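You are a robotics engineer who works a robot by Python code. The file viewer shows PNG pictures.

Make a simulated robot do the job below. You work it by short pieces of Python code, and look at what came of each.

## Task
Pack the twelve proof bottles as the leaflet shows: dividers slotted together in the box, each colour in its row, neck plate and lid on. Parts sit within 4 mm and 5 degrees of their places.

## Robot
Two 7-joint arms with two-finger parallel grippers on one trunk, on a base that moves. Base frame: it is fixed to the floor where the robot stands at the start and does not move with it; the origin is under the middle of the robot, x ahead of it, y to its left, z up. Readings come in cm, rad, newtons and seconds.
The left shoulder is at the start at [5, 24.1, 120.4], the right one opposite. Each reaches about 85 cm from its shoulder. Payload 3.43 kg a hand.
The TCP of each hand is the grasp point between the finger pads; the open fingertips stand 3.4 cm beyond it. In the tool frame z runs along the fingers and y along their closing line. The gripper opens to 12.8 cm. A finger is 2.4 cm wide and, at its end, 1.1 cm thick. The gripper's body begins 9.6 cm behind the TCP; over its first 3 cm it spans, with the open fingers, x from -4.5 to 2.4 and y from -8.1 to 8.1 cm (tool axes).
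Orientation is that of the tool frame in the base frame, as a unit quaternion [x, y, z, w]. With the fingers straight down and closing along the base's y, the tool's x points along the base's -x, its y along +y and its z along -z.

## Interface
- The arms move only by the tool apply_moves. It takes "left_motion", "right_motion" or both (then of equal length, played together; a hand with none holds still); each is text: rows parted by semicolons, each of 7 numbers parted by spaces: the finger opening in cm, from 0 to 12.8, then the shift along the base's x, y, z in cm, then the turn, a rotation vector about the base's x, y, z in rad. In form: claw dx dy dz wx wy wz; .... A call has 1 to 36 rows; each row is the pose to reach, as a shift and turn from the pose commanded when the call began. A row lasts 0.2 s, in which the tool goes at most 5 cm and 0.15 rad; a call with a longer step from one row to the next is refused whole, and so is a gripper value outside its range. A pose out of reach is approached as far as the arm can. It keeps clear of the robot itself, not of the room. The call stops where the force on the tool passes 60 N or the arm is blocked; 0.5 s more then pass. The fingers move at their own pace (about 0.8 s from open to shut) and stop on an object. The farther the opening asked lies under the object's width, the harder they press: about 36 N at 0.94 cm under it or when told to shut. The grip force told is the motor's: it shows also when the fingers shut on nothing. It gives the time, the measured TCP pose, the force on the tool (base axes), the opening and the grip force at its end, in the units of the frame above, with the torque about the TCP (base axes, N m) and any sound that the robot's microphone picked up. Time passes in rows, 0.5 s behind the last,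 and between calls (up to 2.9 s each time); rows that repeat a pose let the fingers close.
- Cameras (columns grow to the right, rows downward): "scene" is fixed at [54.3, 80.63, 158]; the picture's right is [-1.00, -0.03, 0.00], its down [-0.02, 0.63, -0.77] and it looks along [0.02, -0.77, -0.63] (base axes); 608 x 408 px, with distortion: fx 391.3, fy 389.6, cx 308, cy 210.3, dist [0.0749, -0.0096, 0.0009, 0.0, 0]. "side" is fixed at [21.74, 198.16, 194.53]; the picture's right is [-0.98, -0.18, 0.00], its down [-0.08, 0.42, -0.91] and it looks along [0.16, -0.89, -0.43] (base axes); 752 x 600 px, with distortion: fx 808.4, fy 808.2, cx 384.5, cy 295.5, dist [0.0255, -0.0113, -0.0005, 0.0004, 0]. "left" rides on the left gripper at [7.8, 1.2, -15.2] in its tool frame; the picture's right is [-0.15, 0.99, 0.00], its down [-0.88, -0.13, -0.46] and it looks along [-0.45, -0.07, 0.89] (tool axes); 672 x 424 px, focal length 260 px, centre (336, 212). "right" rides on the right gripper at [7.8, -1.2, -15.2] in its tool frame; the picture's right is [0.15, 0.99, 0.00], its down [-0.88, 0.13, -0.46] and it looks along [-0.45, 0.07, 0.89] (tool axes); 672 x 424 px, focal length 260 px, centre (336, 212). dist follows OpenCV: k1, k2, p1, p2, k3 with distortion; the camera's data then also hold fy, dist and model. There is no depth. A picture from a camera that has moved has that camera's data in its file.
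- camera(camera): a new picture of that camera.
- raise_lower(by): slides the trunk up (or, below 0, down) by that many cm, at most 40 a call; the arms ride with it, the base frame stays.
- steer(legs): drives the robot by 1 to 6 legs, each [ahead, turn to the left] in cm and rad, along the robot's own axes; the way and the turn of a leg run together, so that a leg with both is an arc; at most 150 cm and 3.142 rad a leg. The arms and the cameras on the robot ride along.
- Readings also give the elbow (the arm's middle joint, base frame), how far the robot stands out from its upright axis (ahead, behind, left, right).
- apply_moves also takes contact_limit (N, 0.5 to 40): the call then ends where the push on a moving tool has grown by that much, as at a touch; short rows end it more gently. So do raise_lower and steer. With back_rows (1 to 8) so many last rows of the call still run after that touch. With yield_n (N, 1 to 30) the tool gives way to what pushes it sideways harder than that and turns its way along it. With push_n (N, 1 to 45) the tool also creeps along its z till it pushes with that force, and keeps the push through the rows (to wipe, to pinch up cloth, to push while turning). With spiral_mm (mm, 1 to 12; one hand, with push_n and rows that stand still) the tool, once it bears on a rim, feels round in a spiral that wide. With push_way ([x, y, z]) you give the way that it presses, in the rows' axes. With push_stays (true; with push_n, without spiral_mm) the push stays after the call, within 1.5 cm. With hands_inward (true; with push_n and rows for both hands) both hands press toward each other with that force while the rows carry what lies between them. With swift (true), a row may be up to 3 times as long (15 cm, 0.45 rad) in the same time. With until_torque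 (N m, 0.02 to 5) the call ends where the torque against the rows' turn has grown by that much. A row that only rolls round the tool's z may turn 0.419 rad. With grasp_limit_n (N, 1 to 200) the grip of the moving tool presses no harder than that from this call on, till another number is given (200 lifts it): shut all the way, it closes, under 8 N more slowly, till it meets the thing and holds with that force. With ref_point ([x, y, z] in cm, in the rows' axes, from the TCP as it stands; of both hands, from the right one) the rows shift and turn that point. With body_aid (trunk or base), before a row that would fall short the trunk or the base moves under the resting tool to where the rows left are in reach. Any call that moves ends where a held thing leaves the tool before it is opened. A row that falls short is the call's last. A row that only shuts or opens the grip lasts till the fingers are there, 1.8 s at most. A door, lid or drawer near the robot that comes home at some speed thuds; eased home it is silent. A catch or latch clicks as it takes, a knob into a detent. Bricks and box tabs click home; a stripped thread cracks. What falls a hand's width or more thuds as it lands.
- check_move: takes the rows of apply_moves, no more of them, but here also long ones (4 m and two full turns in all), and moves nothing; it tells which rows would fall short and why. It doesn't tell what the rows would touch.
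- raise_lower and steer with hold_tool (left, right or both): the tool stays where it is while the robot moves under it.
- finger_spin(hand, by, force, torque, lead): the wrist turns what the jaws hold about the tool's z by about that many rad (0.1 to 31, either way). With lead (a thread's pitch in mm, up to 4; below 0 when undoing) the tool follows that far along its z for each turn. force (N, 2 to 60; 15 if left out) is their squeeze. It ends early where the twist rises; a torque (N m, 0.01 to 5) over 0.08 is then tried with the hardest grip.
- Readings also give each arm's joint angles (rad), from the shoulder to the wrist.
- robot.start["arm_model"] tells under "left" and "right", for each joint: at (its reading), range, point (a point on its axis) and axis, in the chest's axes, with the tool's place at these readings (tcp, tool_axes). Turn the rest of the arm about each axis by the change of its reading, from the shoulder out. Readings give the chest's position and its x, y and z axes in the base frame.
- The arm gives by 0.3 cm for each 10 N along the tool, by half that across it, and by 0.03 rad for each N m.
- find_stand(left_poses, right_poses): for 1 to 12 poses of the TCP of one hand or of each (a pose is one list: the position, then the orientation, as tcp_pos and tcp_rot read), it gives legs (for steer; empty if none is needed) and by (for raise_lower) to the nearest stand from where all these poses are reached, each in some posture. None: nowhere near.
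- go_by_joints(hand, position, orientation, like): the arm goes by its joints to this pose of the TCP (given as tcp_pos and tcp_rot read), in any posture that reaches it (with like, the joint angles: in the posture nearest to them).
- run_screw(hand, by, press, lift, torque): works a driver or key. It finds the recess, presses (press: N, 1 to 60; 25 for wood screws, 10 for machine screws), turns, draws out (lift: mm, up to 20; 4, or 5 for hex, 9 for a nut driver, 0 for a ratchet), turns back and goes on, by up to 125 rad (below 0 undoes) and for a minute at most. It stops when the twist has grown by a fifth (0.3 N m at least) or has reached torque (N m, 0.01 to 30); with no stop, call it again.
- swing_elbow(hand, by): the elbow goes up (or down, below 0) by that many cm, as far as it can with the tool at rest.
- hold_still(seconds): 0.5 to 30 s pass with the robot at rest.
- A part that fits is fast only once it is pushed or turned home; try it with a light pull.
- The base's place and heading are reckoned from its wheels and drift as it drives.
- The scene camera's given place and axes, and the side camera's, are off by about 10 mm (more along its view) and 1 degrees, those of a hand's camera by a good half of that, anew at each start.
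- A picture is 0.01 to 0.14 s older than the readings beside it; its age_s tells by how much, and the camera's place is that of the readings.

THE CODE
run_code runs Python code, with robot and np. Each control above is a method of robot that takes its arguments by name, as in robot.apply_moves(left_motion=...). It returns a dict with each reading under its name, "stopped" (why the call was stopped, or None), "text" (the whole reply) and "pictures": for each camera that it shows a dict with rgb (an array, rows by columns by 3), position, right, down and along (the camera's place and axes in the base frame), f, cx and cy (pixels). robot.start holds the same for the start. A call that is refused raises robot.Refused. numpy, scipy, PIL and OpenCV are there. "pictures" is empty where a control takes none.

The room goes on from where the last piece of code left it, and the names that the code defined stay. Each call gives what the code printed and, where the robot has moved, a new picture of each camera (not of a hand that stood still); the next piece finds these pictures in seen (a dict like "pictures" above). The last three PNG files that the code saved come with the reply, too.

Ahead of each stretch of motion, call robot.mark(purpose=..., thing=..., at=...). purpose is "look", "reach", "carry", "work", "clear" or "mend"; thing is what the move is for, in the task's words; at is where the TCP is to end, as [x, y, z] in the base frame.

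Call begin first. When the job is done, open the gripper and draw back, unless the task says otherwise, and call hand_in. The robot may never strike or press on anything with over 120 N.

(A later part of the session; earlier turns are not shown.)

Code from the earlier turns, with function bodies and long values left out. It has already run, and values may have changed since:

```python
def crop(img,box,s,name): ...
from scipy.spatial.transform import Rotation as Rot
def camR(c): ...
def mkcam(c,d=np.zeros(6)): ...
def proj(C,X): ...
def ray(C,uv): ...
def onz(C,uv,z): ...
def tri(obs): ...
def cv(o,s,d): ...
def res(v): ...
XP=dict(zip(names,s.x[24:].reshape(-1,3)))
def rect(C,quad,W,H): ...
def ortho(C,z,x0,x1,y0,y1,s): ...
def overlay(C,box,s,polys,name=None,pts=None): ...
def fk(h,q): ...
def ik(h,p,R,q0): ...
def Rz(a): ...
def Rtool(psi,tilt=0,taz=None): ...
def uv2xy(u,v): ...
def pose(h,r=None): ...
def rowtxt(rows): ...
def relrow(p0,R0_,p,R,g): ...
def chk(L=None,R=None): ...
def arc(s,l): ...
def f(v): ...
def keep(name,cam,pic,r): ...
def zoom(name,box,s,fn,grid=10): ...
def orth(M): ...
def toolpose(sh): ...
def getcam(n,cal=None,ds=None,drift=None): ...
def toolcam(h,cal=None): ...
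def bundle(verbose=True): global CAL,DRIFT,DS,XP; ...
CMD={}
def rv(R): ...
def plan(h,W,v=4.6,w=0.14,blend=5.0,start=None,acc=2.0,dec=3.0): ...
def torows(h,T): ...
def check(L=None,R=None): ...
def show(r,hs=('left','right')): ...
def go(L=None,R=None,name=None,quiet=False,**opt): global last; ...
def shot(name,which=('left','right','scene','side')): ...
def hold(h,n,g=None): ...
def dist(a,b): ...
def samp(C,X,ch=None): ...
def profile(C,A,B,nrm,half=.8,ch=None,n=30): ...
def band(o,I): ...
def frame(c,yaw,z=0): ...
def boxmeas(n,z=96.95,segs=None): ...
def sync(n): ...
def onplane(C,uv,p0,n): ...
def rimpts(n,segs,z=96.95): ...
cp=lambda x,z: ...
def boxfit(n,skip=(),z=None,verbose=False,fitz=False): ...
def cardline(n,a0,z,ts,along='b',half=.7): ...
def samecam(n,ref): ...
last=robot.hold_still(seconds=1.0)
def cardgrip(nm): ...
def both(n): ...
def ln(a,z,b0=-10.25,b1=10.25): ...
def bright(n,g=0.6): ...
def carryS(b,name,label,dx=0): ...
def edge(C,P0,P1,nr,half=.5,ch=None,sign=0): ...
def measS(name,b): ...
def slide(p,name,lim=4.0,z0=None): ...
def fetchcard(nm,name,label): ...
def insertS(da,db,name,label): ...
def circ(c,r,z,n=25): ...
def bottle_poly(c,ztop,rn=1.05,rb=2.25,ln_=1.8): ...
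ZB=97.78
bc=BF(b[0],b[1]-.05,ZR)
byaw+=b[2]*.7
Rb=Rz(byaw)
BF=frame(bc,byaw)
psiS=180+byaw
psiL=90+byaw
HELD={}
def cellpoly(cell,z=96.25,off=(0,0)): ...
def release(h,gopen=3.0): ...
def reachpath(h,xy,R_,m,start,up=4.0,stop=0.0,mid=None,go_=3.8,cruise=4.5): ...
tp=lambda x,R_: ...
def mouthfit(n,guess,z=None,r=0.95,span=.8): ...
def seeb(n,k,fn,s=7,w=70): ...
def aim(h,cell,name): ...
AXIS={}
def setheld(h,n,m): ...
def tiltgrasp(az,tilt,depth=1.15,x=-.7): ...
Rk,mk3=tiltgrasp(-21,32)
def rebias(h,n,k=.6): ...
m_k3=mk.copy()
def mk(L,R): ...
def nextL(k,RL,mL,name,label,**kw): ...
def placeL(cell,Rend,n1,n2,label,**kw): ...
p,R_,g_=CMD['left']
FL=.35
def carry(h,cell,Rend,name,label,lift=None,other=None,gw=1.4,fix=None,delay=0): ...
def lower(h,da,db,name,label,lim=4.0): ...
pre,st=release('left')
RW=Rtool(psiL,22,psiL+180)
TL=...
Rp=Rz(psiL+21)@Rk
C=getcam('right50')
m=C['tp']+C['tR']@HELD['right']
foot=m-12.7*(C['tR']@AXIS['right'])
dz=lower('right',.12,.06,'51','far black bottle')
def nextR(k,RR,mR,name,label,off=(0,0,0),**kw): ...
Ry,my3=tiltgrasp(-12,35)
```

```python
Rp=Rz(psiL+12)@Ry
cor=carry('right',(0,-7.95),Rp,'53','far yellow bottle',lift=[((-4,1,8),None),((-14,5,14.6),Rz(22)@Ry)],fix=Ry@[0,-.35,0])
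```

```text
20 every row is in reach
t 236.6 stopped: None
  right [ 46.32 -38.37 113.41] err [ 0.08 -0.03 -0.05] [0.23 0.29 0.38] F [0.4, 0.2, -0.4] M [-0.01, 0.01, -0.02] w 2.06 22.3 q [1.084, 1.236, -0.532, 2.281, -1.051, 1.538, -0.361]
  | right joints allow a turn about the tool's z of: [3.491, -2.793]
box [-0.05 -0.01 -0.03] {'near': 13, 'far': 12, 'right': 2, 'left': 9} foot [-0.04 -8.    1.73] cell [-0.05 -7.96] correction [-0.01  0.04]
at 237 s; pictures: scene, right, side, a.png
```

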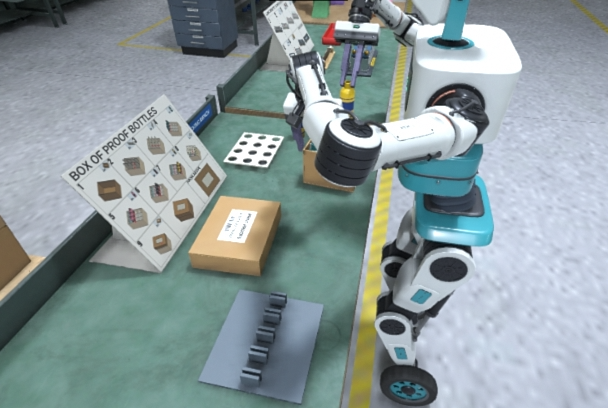

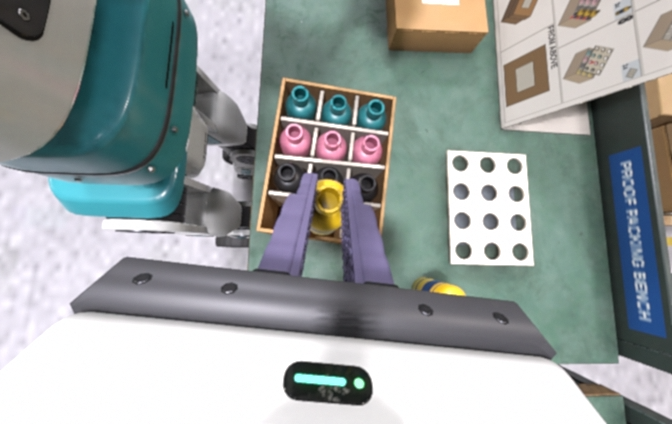

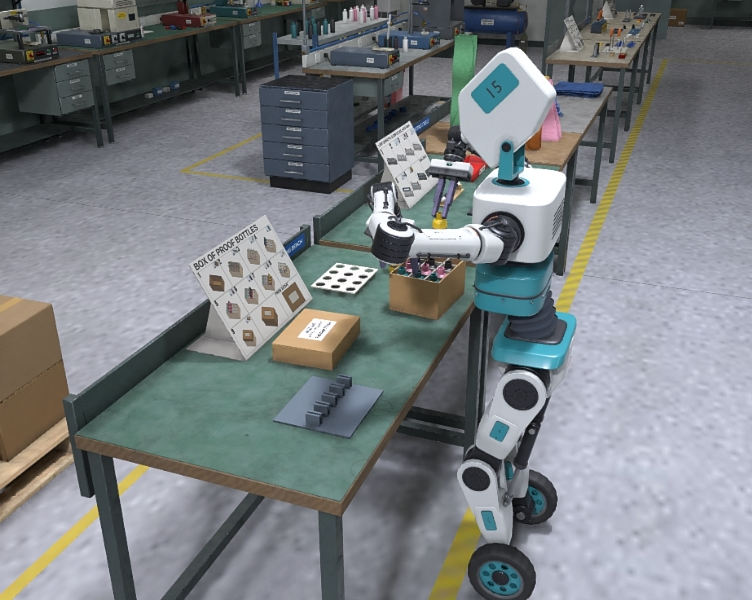

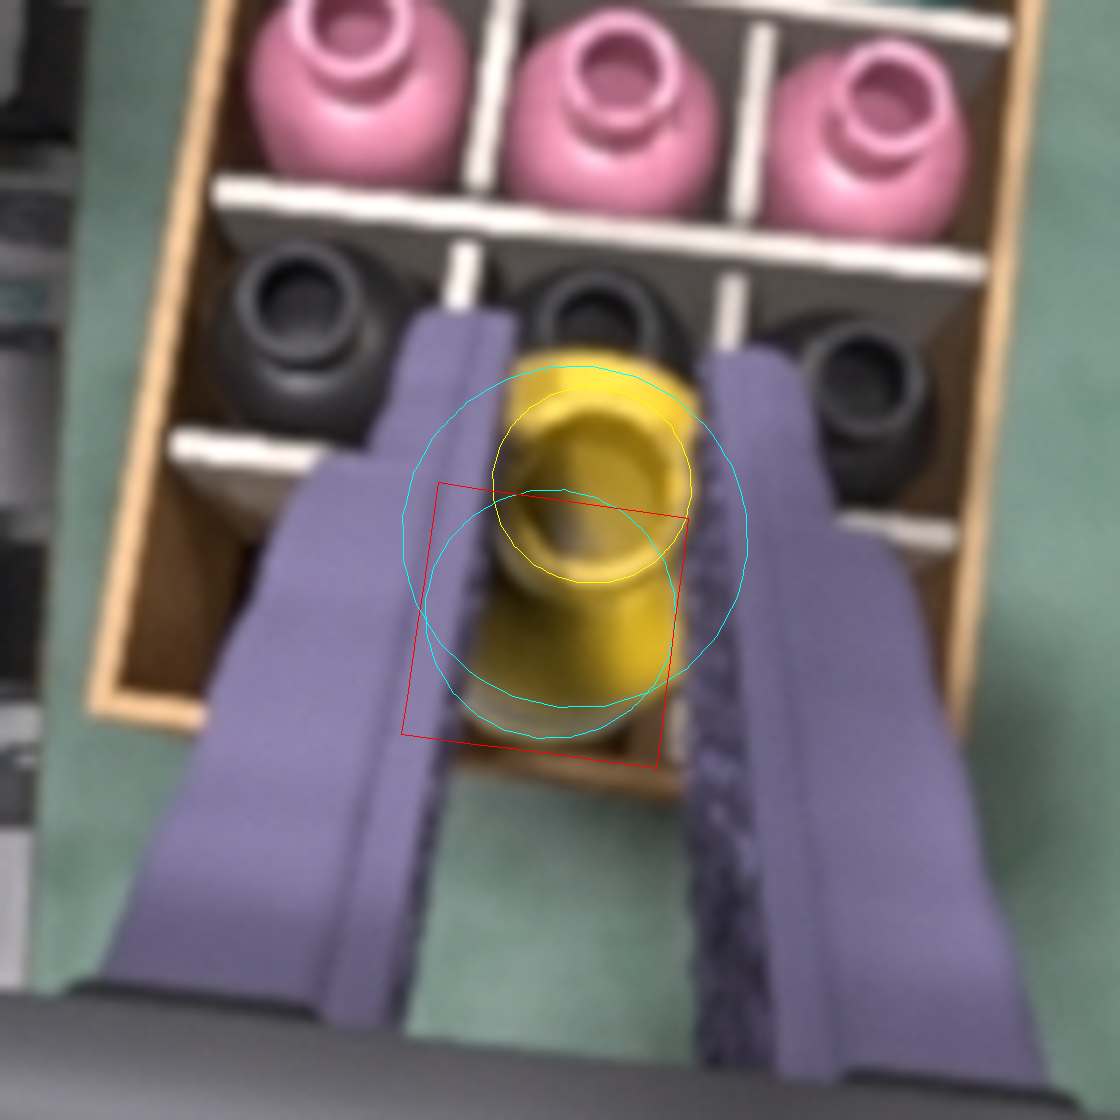

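```python
rebias('right','right53',.5)
dz=lower('right',0,.07,'54','far yellow bottle'); assert abs(dz)<.45
for nm,RR in(('up',Rtool(psiL)),('lean -b 8',Rtool(psiL,8,psiL+180)),('psi-17',Rtool(byaw,8,byaw+180))):
    m=np.array([0,0,2.45]); tp=lambda x:(np.array(x)-RR@m,RR,3)
    y=XP['y1']
    W=[(CMD['right'][0]+[0,0,4],CMD['right'][1],3),tp([y[0],y[1],ZB+4]),tp([y[0],y[1],ZB]),tp([y[0],y[1],ZB+14.6]),tp(BF(-5.3,-7.95,ZB+14)),tp(BF(-5.3,-7.95,ZB+7)),tp(BF(-5.3,-7.95,ZB))]
    print(nm,check(None,W))
```

```text
t 243.4 stopped: stopped in row 31 (right hand): the force on the tool changed by as much as was asked; the commanded pose now lies on the row's line, as far along as the tool got
  right [ 46.31 -38.34 100.1 ] err [0. 0. 0.] [0.12 0.25 0.29] F [-0.6, -0.3, 0.2] M [-0.03, -0.01, 0.01] w 2.06 21.8 q [0.696, 1.395, -0.703, 2.375, -1.326, 1.154, -0.606]
  | right joints allow a turn about the tool's z of: [3.491, -2.269]
  | stopped in row 31 (right hand): the force on the tool changed by as much as was asked; the commanded pose now lies on the row's line, as far along as the tool got
rows 31 z above the expected floor: -0.01
up every row is in reach
lean -b 8 every row is in reach
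psi-17 every row is in reach
at 243 s; pictures: scene, right, side
```

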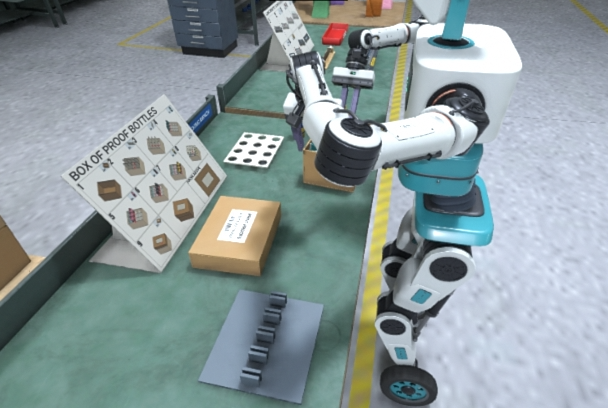

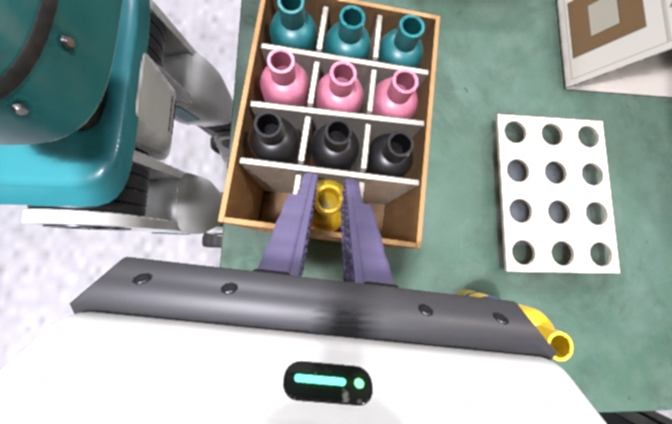

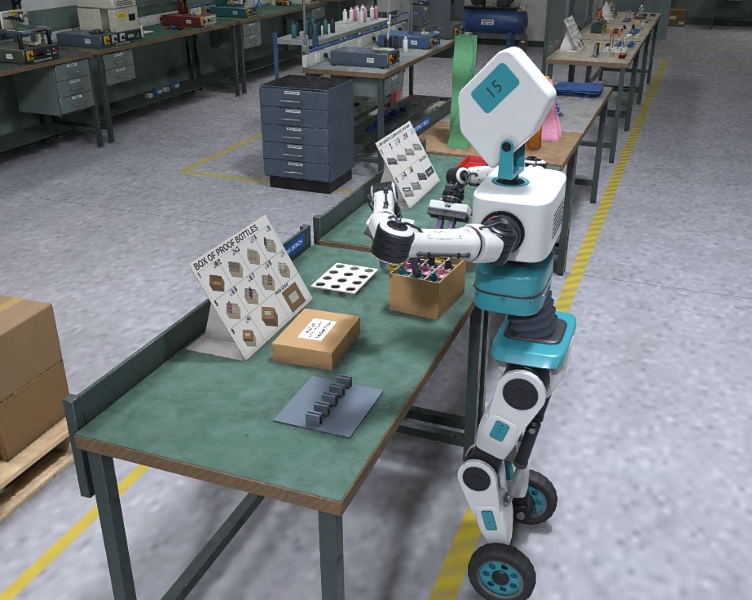

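```python
mm=nextR('y1',Rtool(psiL),np.array([0,0,2.45]),'55','second yellow bottle',up=4.5)
```

```text
13 every row is in reach
t 247.2 stopped: None
  right [ 46.68 -50.33  99.96] err [ 0.02 -0.14 -0.27] [0.55 0.41 0.31] F [0.0, 0.1, 0.4] M [-0.01, 0.04, 0.02] w 3.78 0.0 q [1.089, 1.239, -0.929, 2.243, -1.566, 1.806, -0.51]
  | right joints allow a turn about the tool's z of: [3.491, -2.443]
y1 seen at [ 46.62 -50.21] expected [ 46.66 -50.19] in tool [ 0.07 -0.02  2.31]
at 247 s; pictures: scene, right, side, b.png
```

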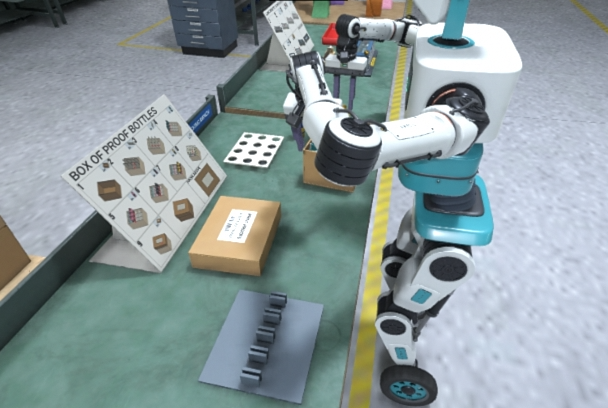

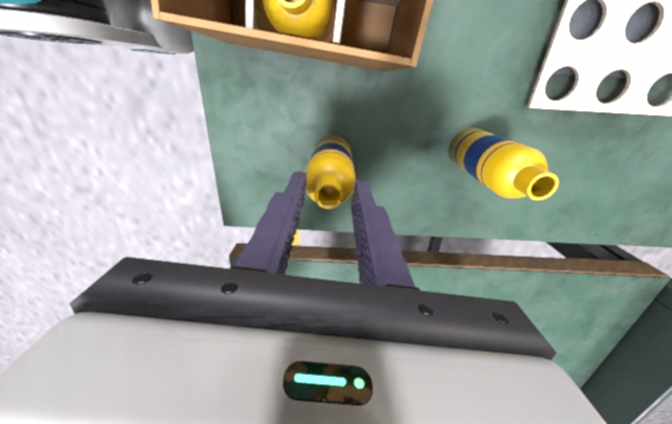

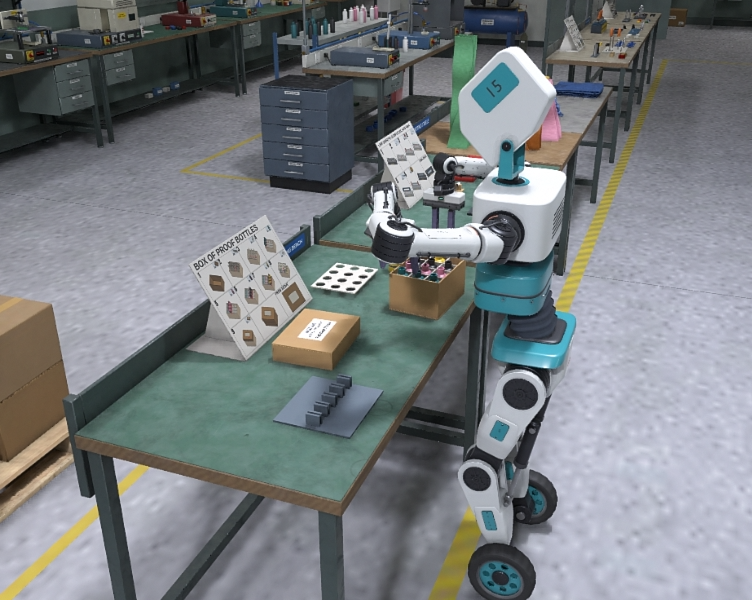

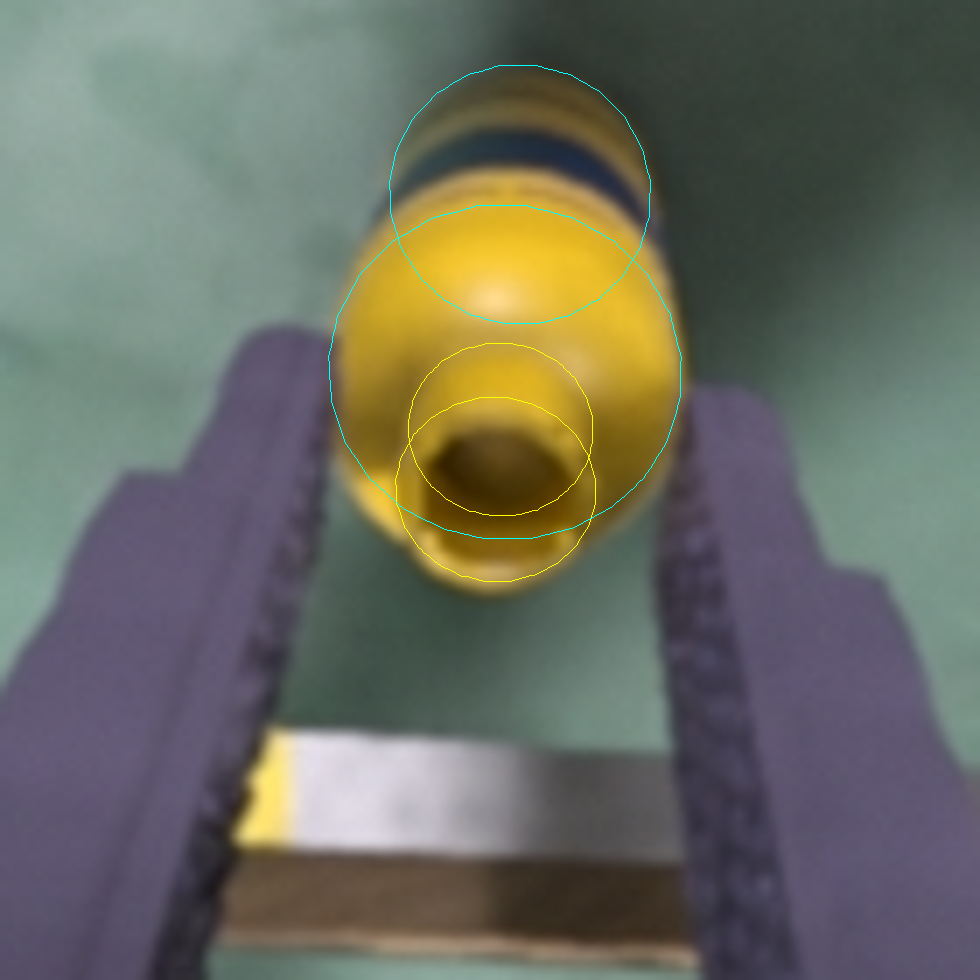

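```python
HELD['right']+=[-.1,0,.15]
cor=carry('right',(-5.3,-7.95),Rtool(psiL),'56','second yellow bottle',fix=np.array([0,0,.15]))
```

```text
13 every row is in reach
t 250.6 stopped: None
  right [ 41.39 -35.55 113.91] err [-0.12  0.1  -0.03] [0.39 0.43 0.31] F [0.5, -0.3, -0.3] M [-0.02, 0.0, 0.03] w 2.1 24.8 q [1.991, 0.838, -1.319, 2.316, -0.962, 1.765, 0.112]
  | right joints allow a turn about the tool's z of: [3.316, -3.142]
box [-0.12 -0.14 -0.04] {'near': 11, 'far': 12, 'right': 6, 'left': 0} foot [-5.6  -7.91  1.79] cell [-5.43 -8.09] correction [ 0.17 -0.18]
at 251 s; pictures: scene, right, side, a.png
```

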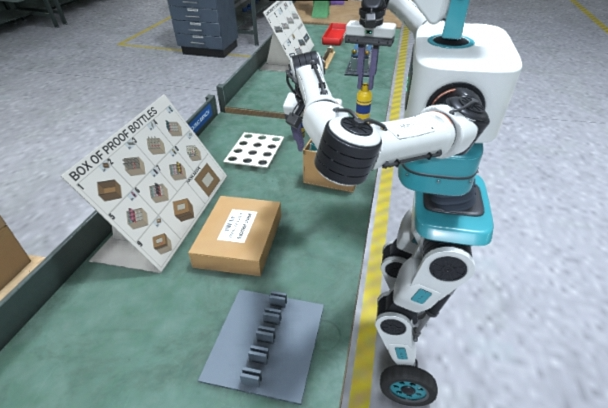

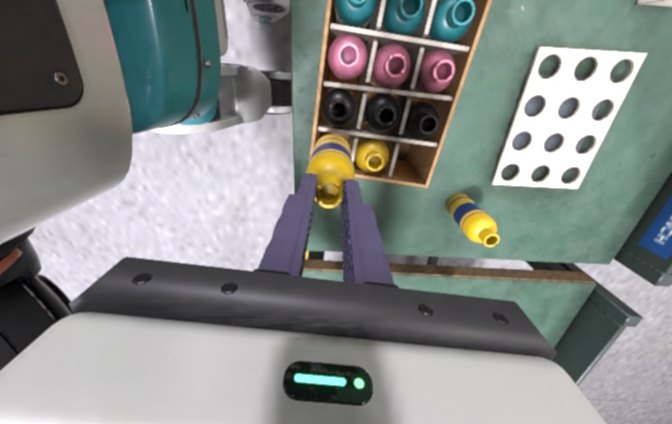

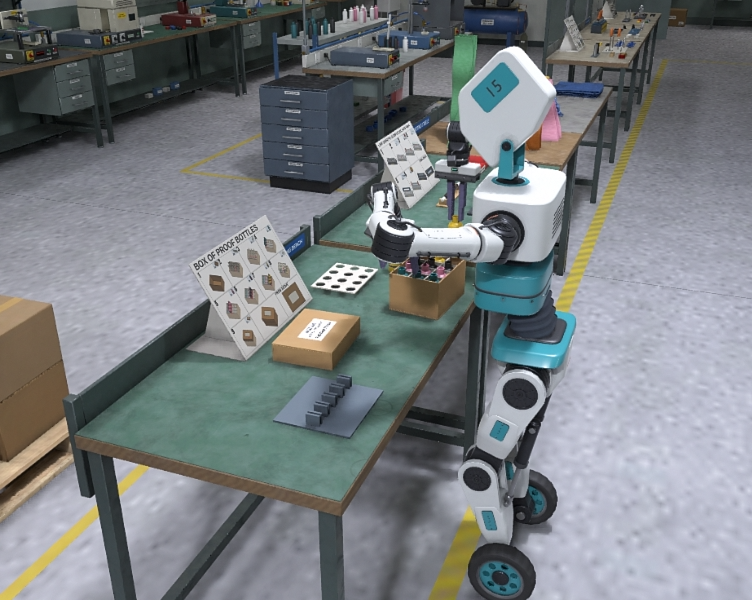

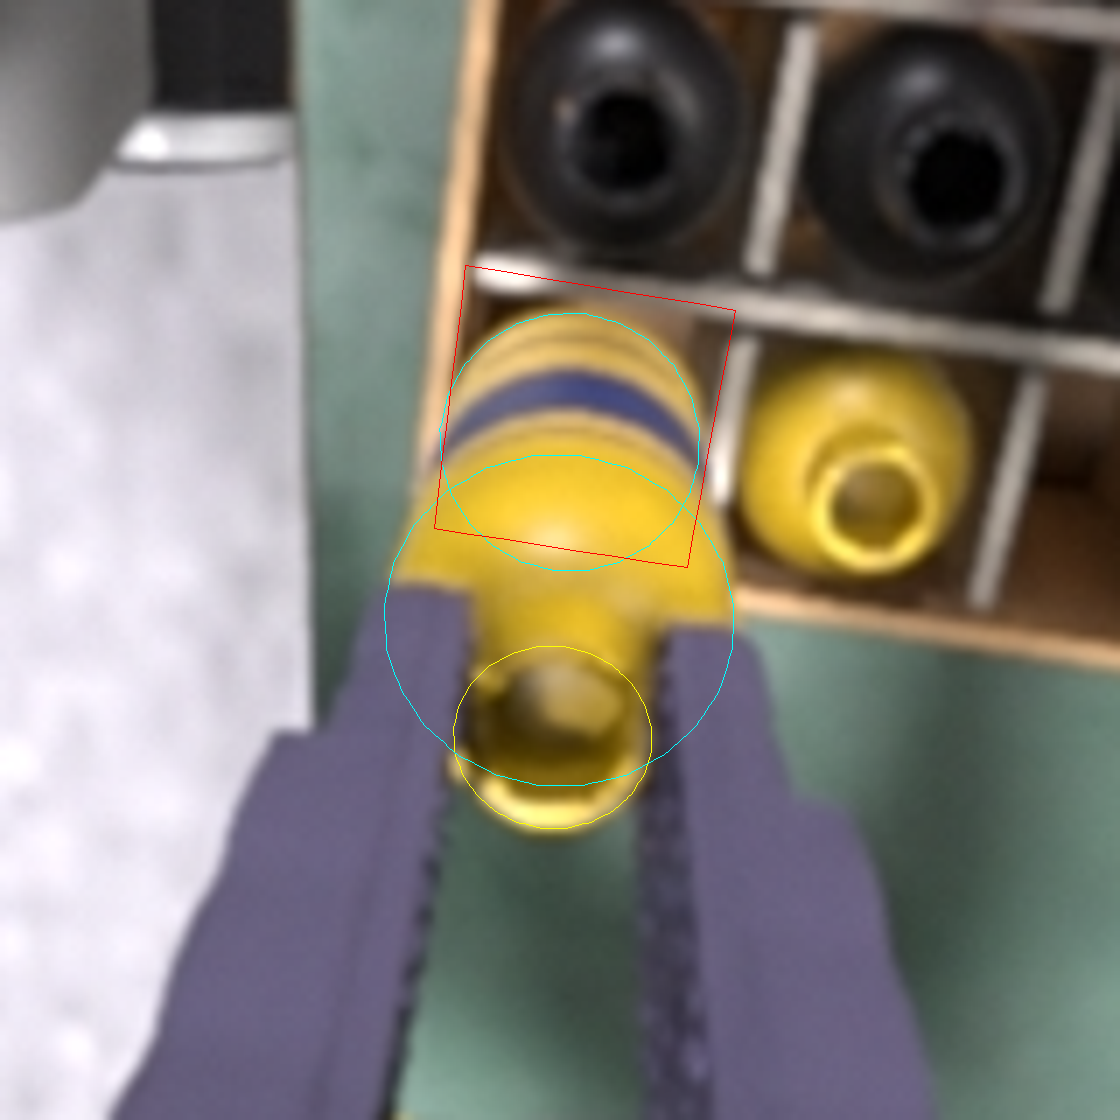

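```python
rebias('right','right56',.5)
dz=lower('right',.15,-.24,'57','second yellow bottle'); assert abs(dz)<.45
p,R_,g_=CMD['right']; print(np.degrees(rv(getcam('right57')['tR']@Rtool(psiL).T)))
CMD['right']=(p,Rot.from_rotvec(np.radians([.3,.3,.33])).as_matrix()@Rtool(psiL),g_)
mm=nextR('y2',Rtool(psiL),np.array([0,0,2.5]),'58','last yellow bottle',up=4.0)
```

```text
t 257.1 stopped: stopped in row 30 (right hand): the force on the tool changed by as much as was asked; the commanded pose now lies on the row's line, as far along as the tool got
  right [ 41.65 -35.92 100.71] err [0. 0. 0.] [0. 0. 0.] F [0.5, 0.5, 0.6] M [-0.01, -0.01, -0.02] w 2.1 23.9 q [1.702, 0.899, -1.55, 2.499, -1.417, 1.573, 0.134]
  | right joints allow a turn about the tool's z of: [2.793, -3.142]
  | stopped in row 30 (right hand): the force on the tool changed by as much as was asked; the commanded pose now lies on the row's line, as far along as the tool got
rows 31 z above the expected floor: 0.12
[0.53 0.32 0.46]
14 every row is in reach
t 261.5 stopped: None
  right [ 62.91 -51.75 100.28] err [ 0.21 -0.17  0.  ] [ 0.    0.   -0.26] F [1.3, 0.2, -0.9] M [-0.01, -0.02, 0.03] w 3.74 0.1 q [1.656, 0.874, -1.59, 1.583, -1.517, 1.614, -0.747]
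  | right joints allow a turn about the tool's z of: [3.665, -2.094]
y2 seen at [ 62.64 -51.58] expected [ 62.7  -51.58] in tool [ 0.08 -0.3   2.46]
at 262 s; pictures: scene, right, side, b.png
```

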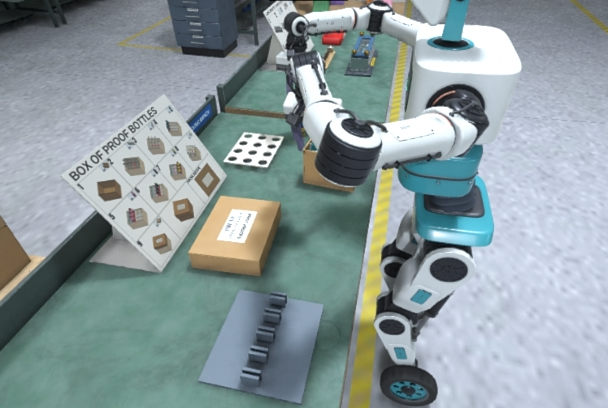

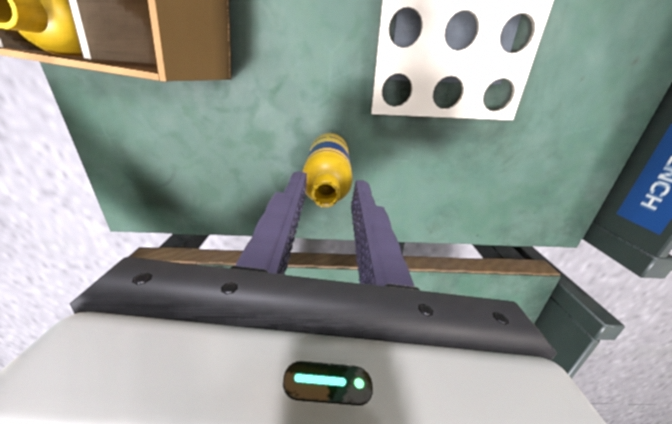

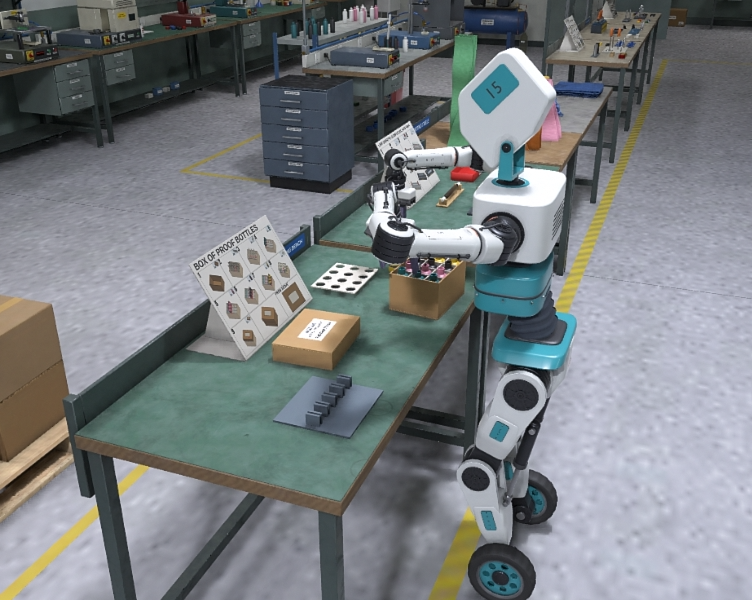

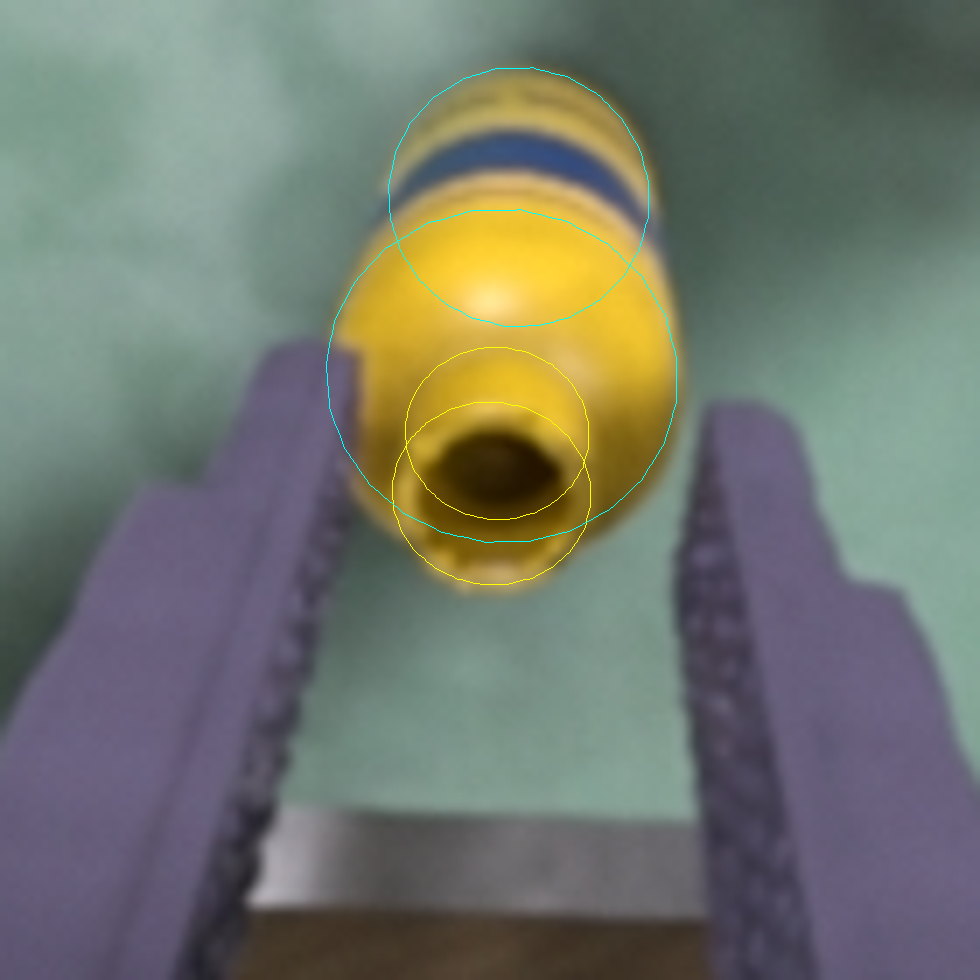

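```python
HELD['right']+=[-.08,0,0]
cor=carry('right',(5.3,-7.95),Rtool(psiL),'59','last yellow bottle',fix=Rtool(psiL)@[0,-.28,0])
```

```text
13 every row is in reach
t 264.6 stopped: None
  right [ 51.74 -38.74 113.95] err [0.09 0.01 0.01] [-0.09 -0.07 -0.17] F [-0.5, -0.5, 0.0] M [0.0, 0.03, 0.04] w 2.05 21.5 q [2.026, 0.799, -1.543, 1.988, -1.133, 1.758, -0.222]
  | right joints allow a turn about the tool's z of: [3.665, -2.793]
box [-0.04 -0.08 -0.02] {'near': 7, 'far': 9, 'right': 7, 'left': 0} foot [ 5.45 -7.89  1.83] cell [ 5.26 -8.03] correction [-0.19 -0.14]
at 265 s; pictures: scene, right, side, a.png
```

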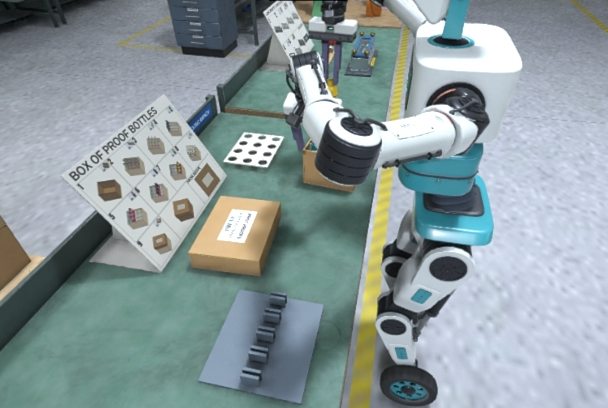

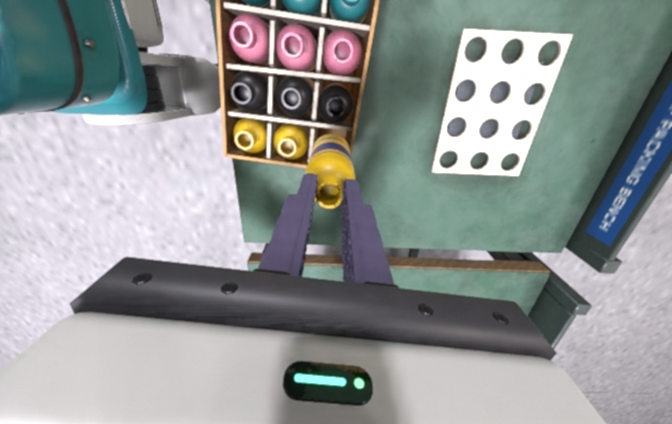

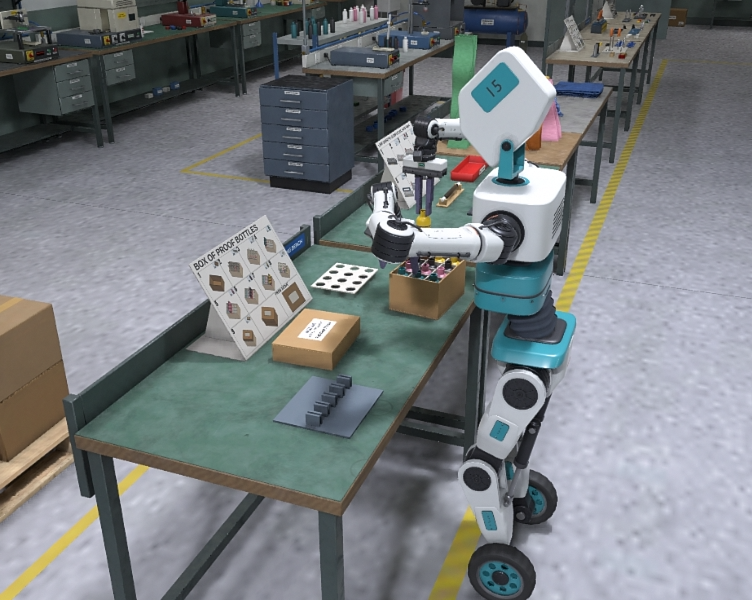

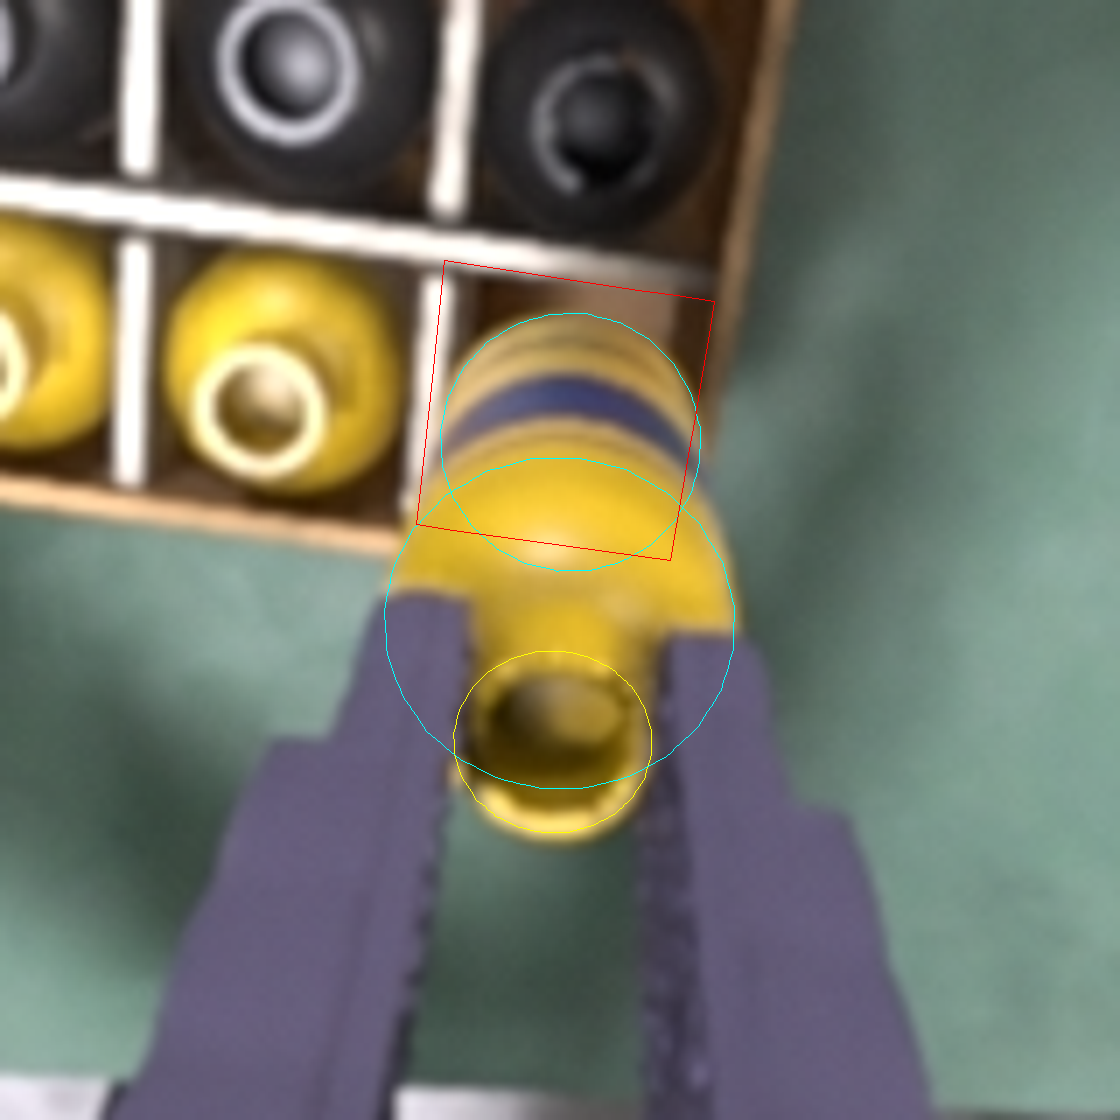

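```python
import inspect
rebias('right','right59',.5); dz=lower('right',-.16,-.15,'60','last yellow bottle')
```

```text
t 271.2 stopped: stopped in row 31 (right hand): the force on the tool changed by as much as was asked; the commanded pose now lies on the row's line, as far along as the tool got
  right [ 51.5  -38.75 100.6 ] err [0. 0. 0.] [-0.09 -0.07 -0.17] F [-0.9, 0.2, 1.7] M [-0.07, -0.03, 0.01] w 2.05 22.2 q [1.803, 0.852, -1.721, 2.152, -1.431, 1.508, -0.173]
  | right joints allow a turn about the tool's z of: [3.142, -2.793]
  | stopped in row 31 (right hand): the force on the tool changed by as much as was asked; the commanded pose now lies on the row's line, as far along as the tool got
rows 31 z above the expected floor: 0.01
at 271 s; pictures: scene, right, side
```

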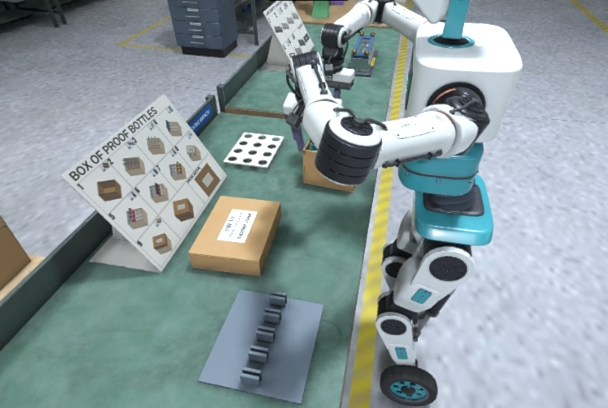

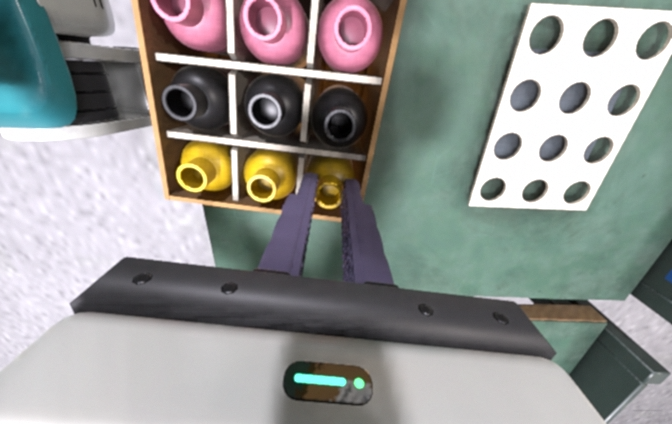

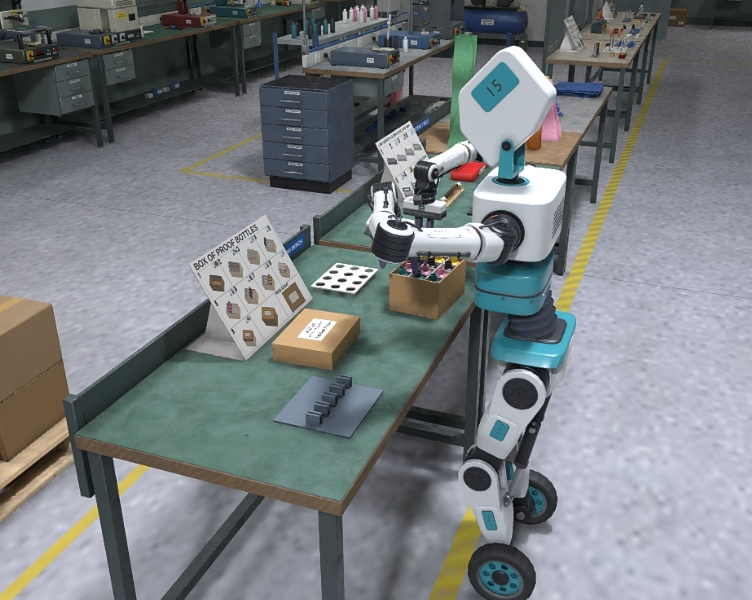

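```python
PF=frame(np.array([77.45,-39.1]),-10.6,86.8)
def plate_polys(F,w=7.65,l=10.3,r=1.5,px=5.3,py=5.3):
    out=[([F(-w,-l),F(w,-l),F(w,l),F(-w,l),F(-w,-l)],'red')]
    for i in(-1,0,1):
        for j in(-1.5,-.5,.5,1.5):
            out.append(([F(i*px+r*np.cos(t),j*py+r*np.sin(t)) for t in np.linspace(0,2*np.pi,25)],'red'))
    return out
for n in ['right60','right59','left43']:
    C=getcam(n); uv=proj(C,np.array([PF(a,b) for a in(-9,9) for b in(-12,12)]))
    box=(int(max(0,uv[:,0].min())),int(max(0,uv[:,1].min())),int(min(672,uv[:,0].max())),int(min(424,uv[:,1].max())))
    print(n,box)
    overlay(C,box,4,plate_polys(PF),f'pl_{n}.png')
```

```text
right60 (455, 0, 672, 221)
right59 (423, 13, 589, 185)
left43 (36, 109, 290, 283)
at 271 s; pictures: pl_right60.png, pl_right59.png, pl_left43.png
```

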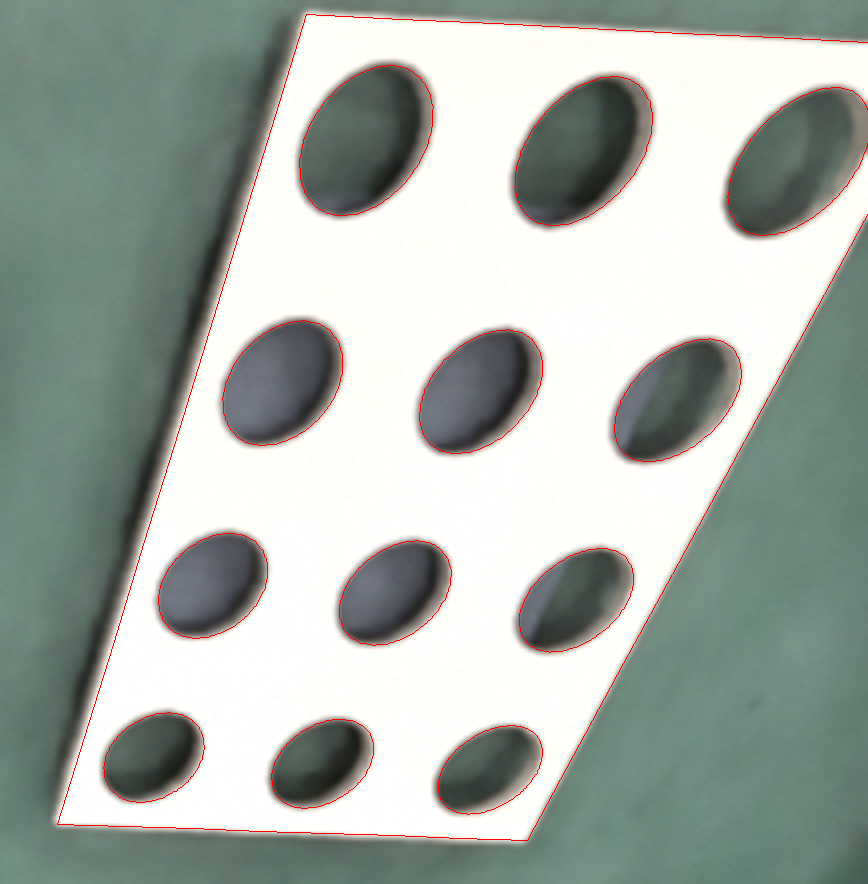

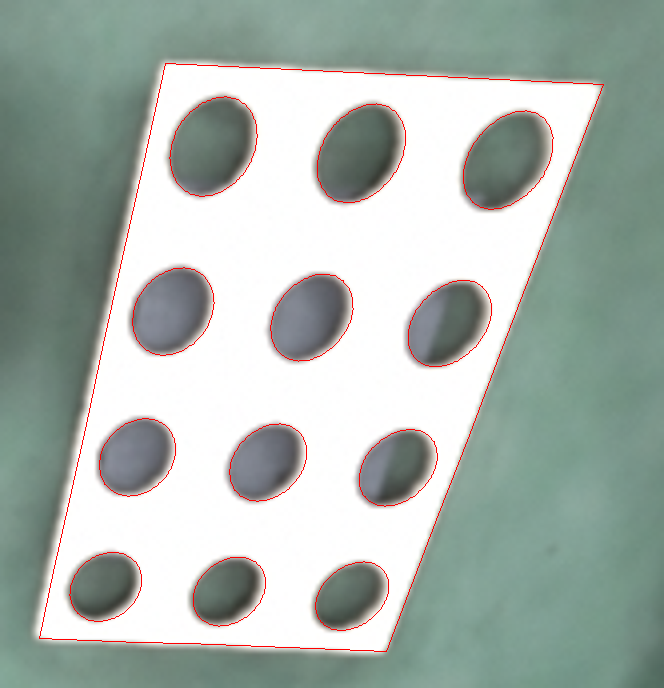

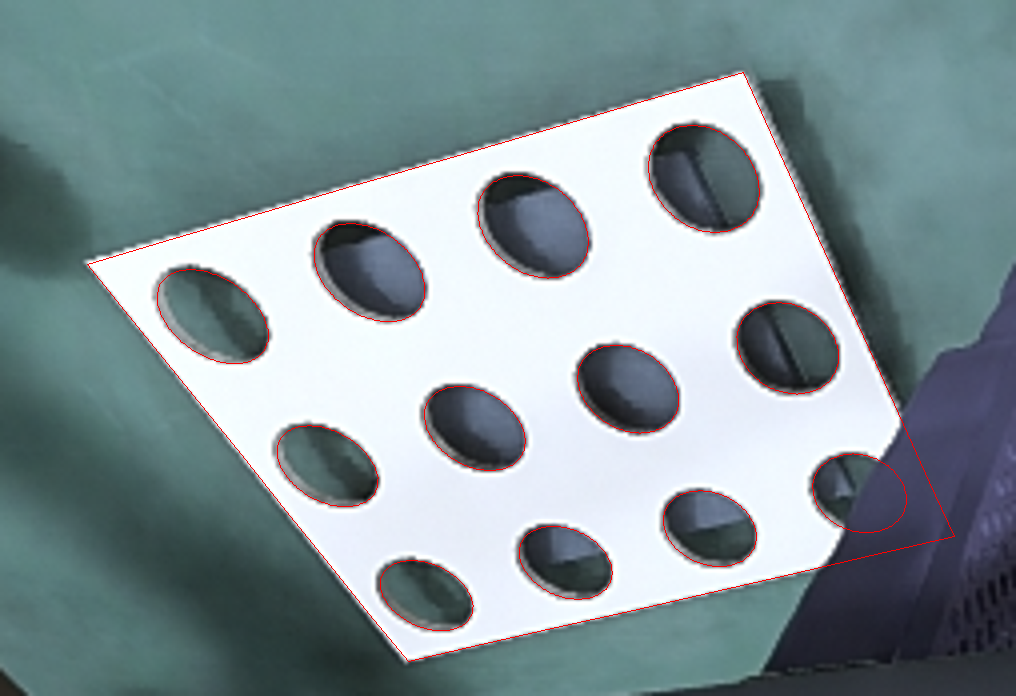

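```python
pyaw=-10.6; pc=np.array([77.45,-39.1]); PF=frame(pc,pyaw,86.8)
Rp=Rtool(90+pyaw)
pre,st=release('right'); p0=st[0]
hov=PF(0,-7.95,86.8+1.2+3.4)
W=[(p0+[0,0,4.5],None,3.4,2.5),(np.r_[PF(-9,-7.0)[:2],104.0],Rp,8.5),(np.r_[hov[:2],96.5],Rp,9.5),(hov,Rp,9.5,2.5)]
T=plan('right',W,blend=3.5,start=st)
for r in T: print(np.round(r[0],1),np.round(Rb.T@(r[0]-np.r_[bc[:2],0]),1),round(r[2],1))
print(check(None,pre+T))
```

```text
[ 51.5 -38.8 101.2] [  5.2  -8.1 101.2] 3.1
[ 51.5 -38.8 102.9] [  5.2  -8.1 102.9] 3.2
[ 52.9 -39.3 104.9] [  6.6  -8.1 104.9] 3.8
[ 56.8 -40.7 104.7] [ 10.8  -8.3 104.7] 5.1
[ 60.8 -42.1 104.5] [ 15.   -8.5 104.5] 6.4
[ 64.8 -43.4 104.1] [ 19.2  -8.6 104.1] 7.7
[ 68.5 -44.7 102.8] [ 23.2  -8.7 102.8] 8.6
[ 71.7 -45.6 100.2] [ 26.5  -8.7 100.2] 9.0
[ 74.8 -46.5  97.5] [29.7 -8.7 97.5] 9.4
[ 75.9 -46.9  94.8] [30.9 -8.7 94.8] 9.5
[ 76.  -46.9  92.9] [31.  -8.7 92.9] 9.5
[ 76.  -46.9  91.8] [31.  -8.7 91.8] 9.5
[ 76.  -46.9  91.4] [31.  -8.7 91.4] 9.5
every row is in reach
at 271 s; pictures: scene, side
```

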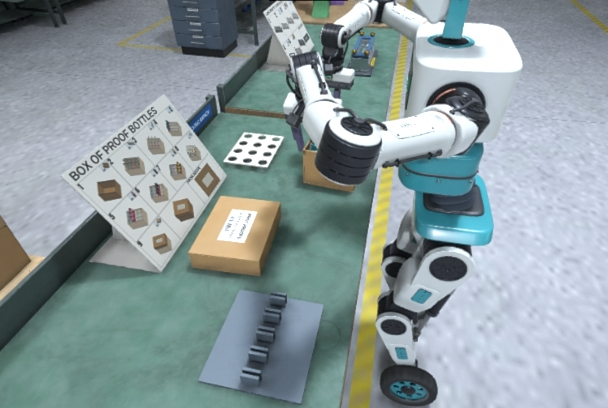

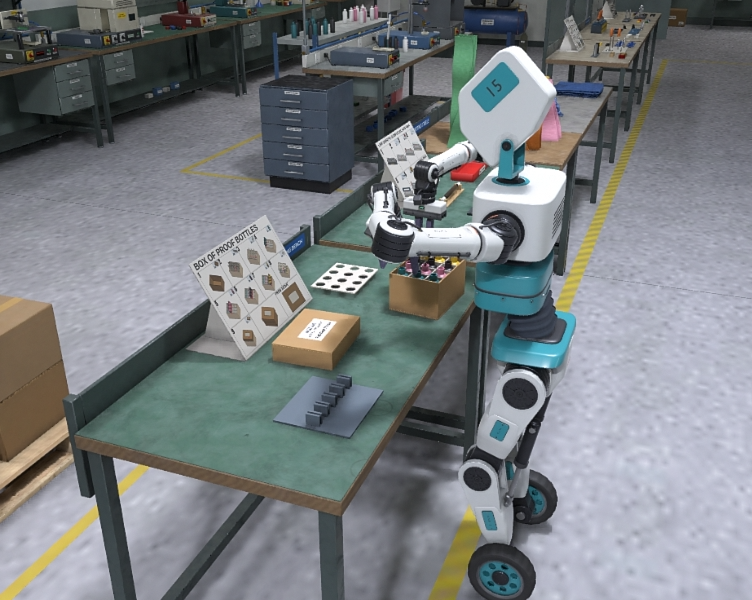

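```python
robot.mark(purpose='clear',thing='last yellow bottle',at=[float(x) for x in T[2][0]])
robot.mark(purpose='reach',thing='neck plate',at=[float(x) for x in hov])
go(None,pre+T,name='61')
C=getcam('right61'); print(C['tp'],np.degrees(rv(C['tR']@Rp.T)))
def tips(C,w,zt=3.4,hw=1.2,th=1.1):
    out=[]
    for s in(-1,1):
        pl=[[-hw,s*w/2,zt],[hw,s*w/2,zt],[hw,s*(w/2+th),zt],[-hw,s*(w/2+th),zt],[-hw,s*w/2,zt]]
        out.append(([C['tp']+C['tR']@np.array(q) for q in pl],'yellow'))
    return out
overlay(C,(230,100,480,300),4,plate_polys(PF)+tips(C,9.5),'a.png')
```

```text
t 275.9 stopped: None
  right [ 76.04 -47.06  91.43] err [ 0.05 -0.15  0.03] [0.01 0.16 0.05] F [-1.2, 0.0, 0.0] M [0.01, -0.01, -0.04] w 9.47 0.1 q [1.522, 0.34, -1.719, 0.789, -1.485, 1.424, -1.124]
  | right joints allow a turn about the tool's z of: [4.189, -1.745]
[ 76.02 -47.09  91.46] [0.03 0.19 0.06]
at 276 s; pictures: scene, right, side, a.png
```

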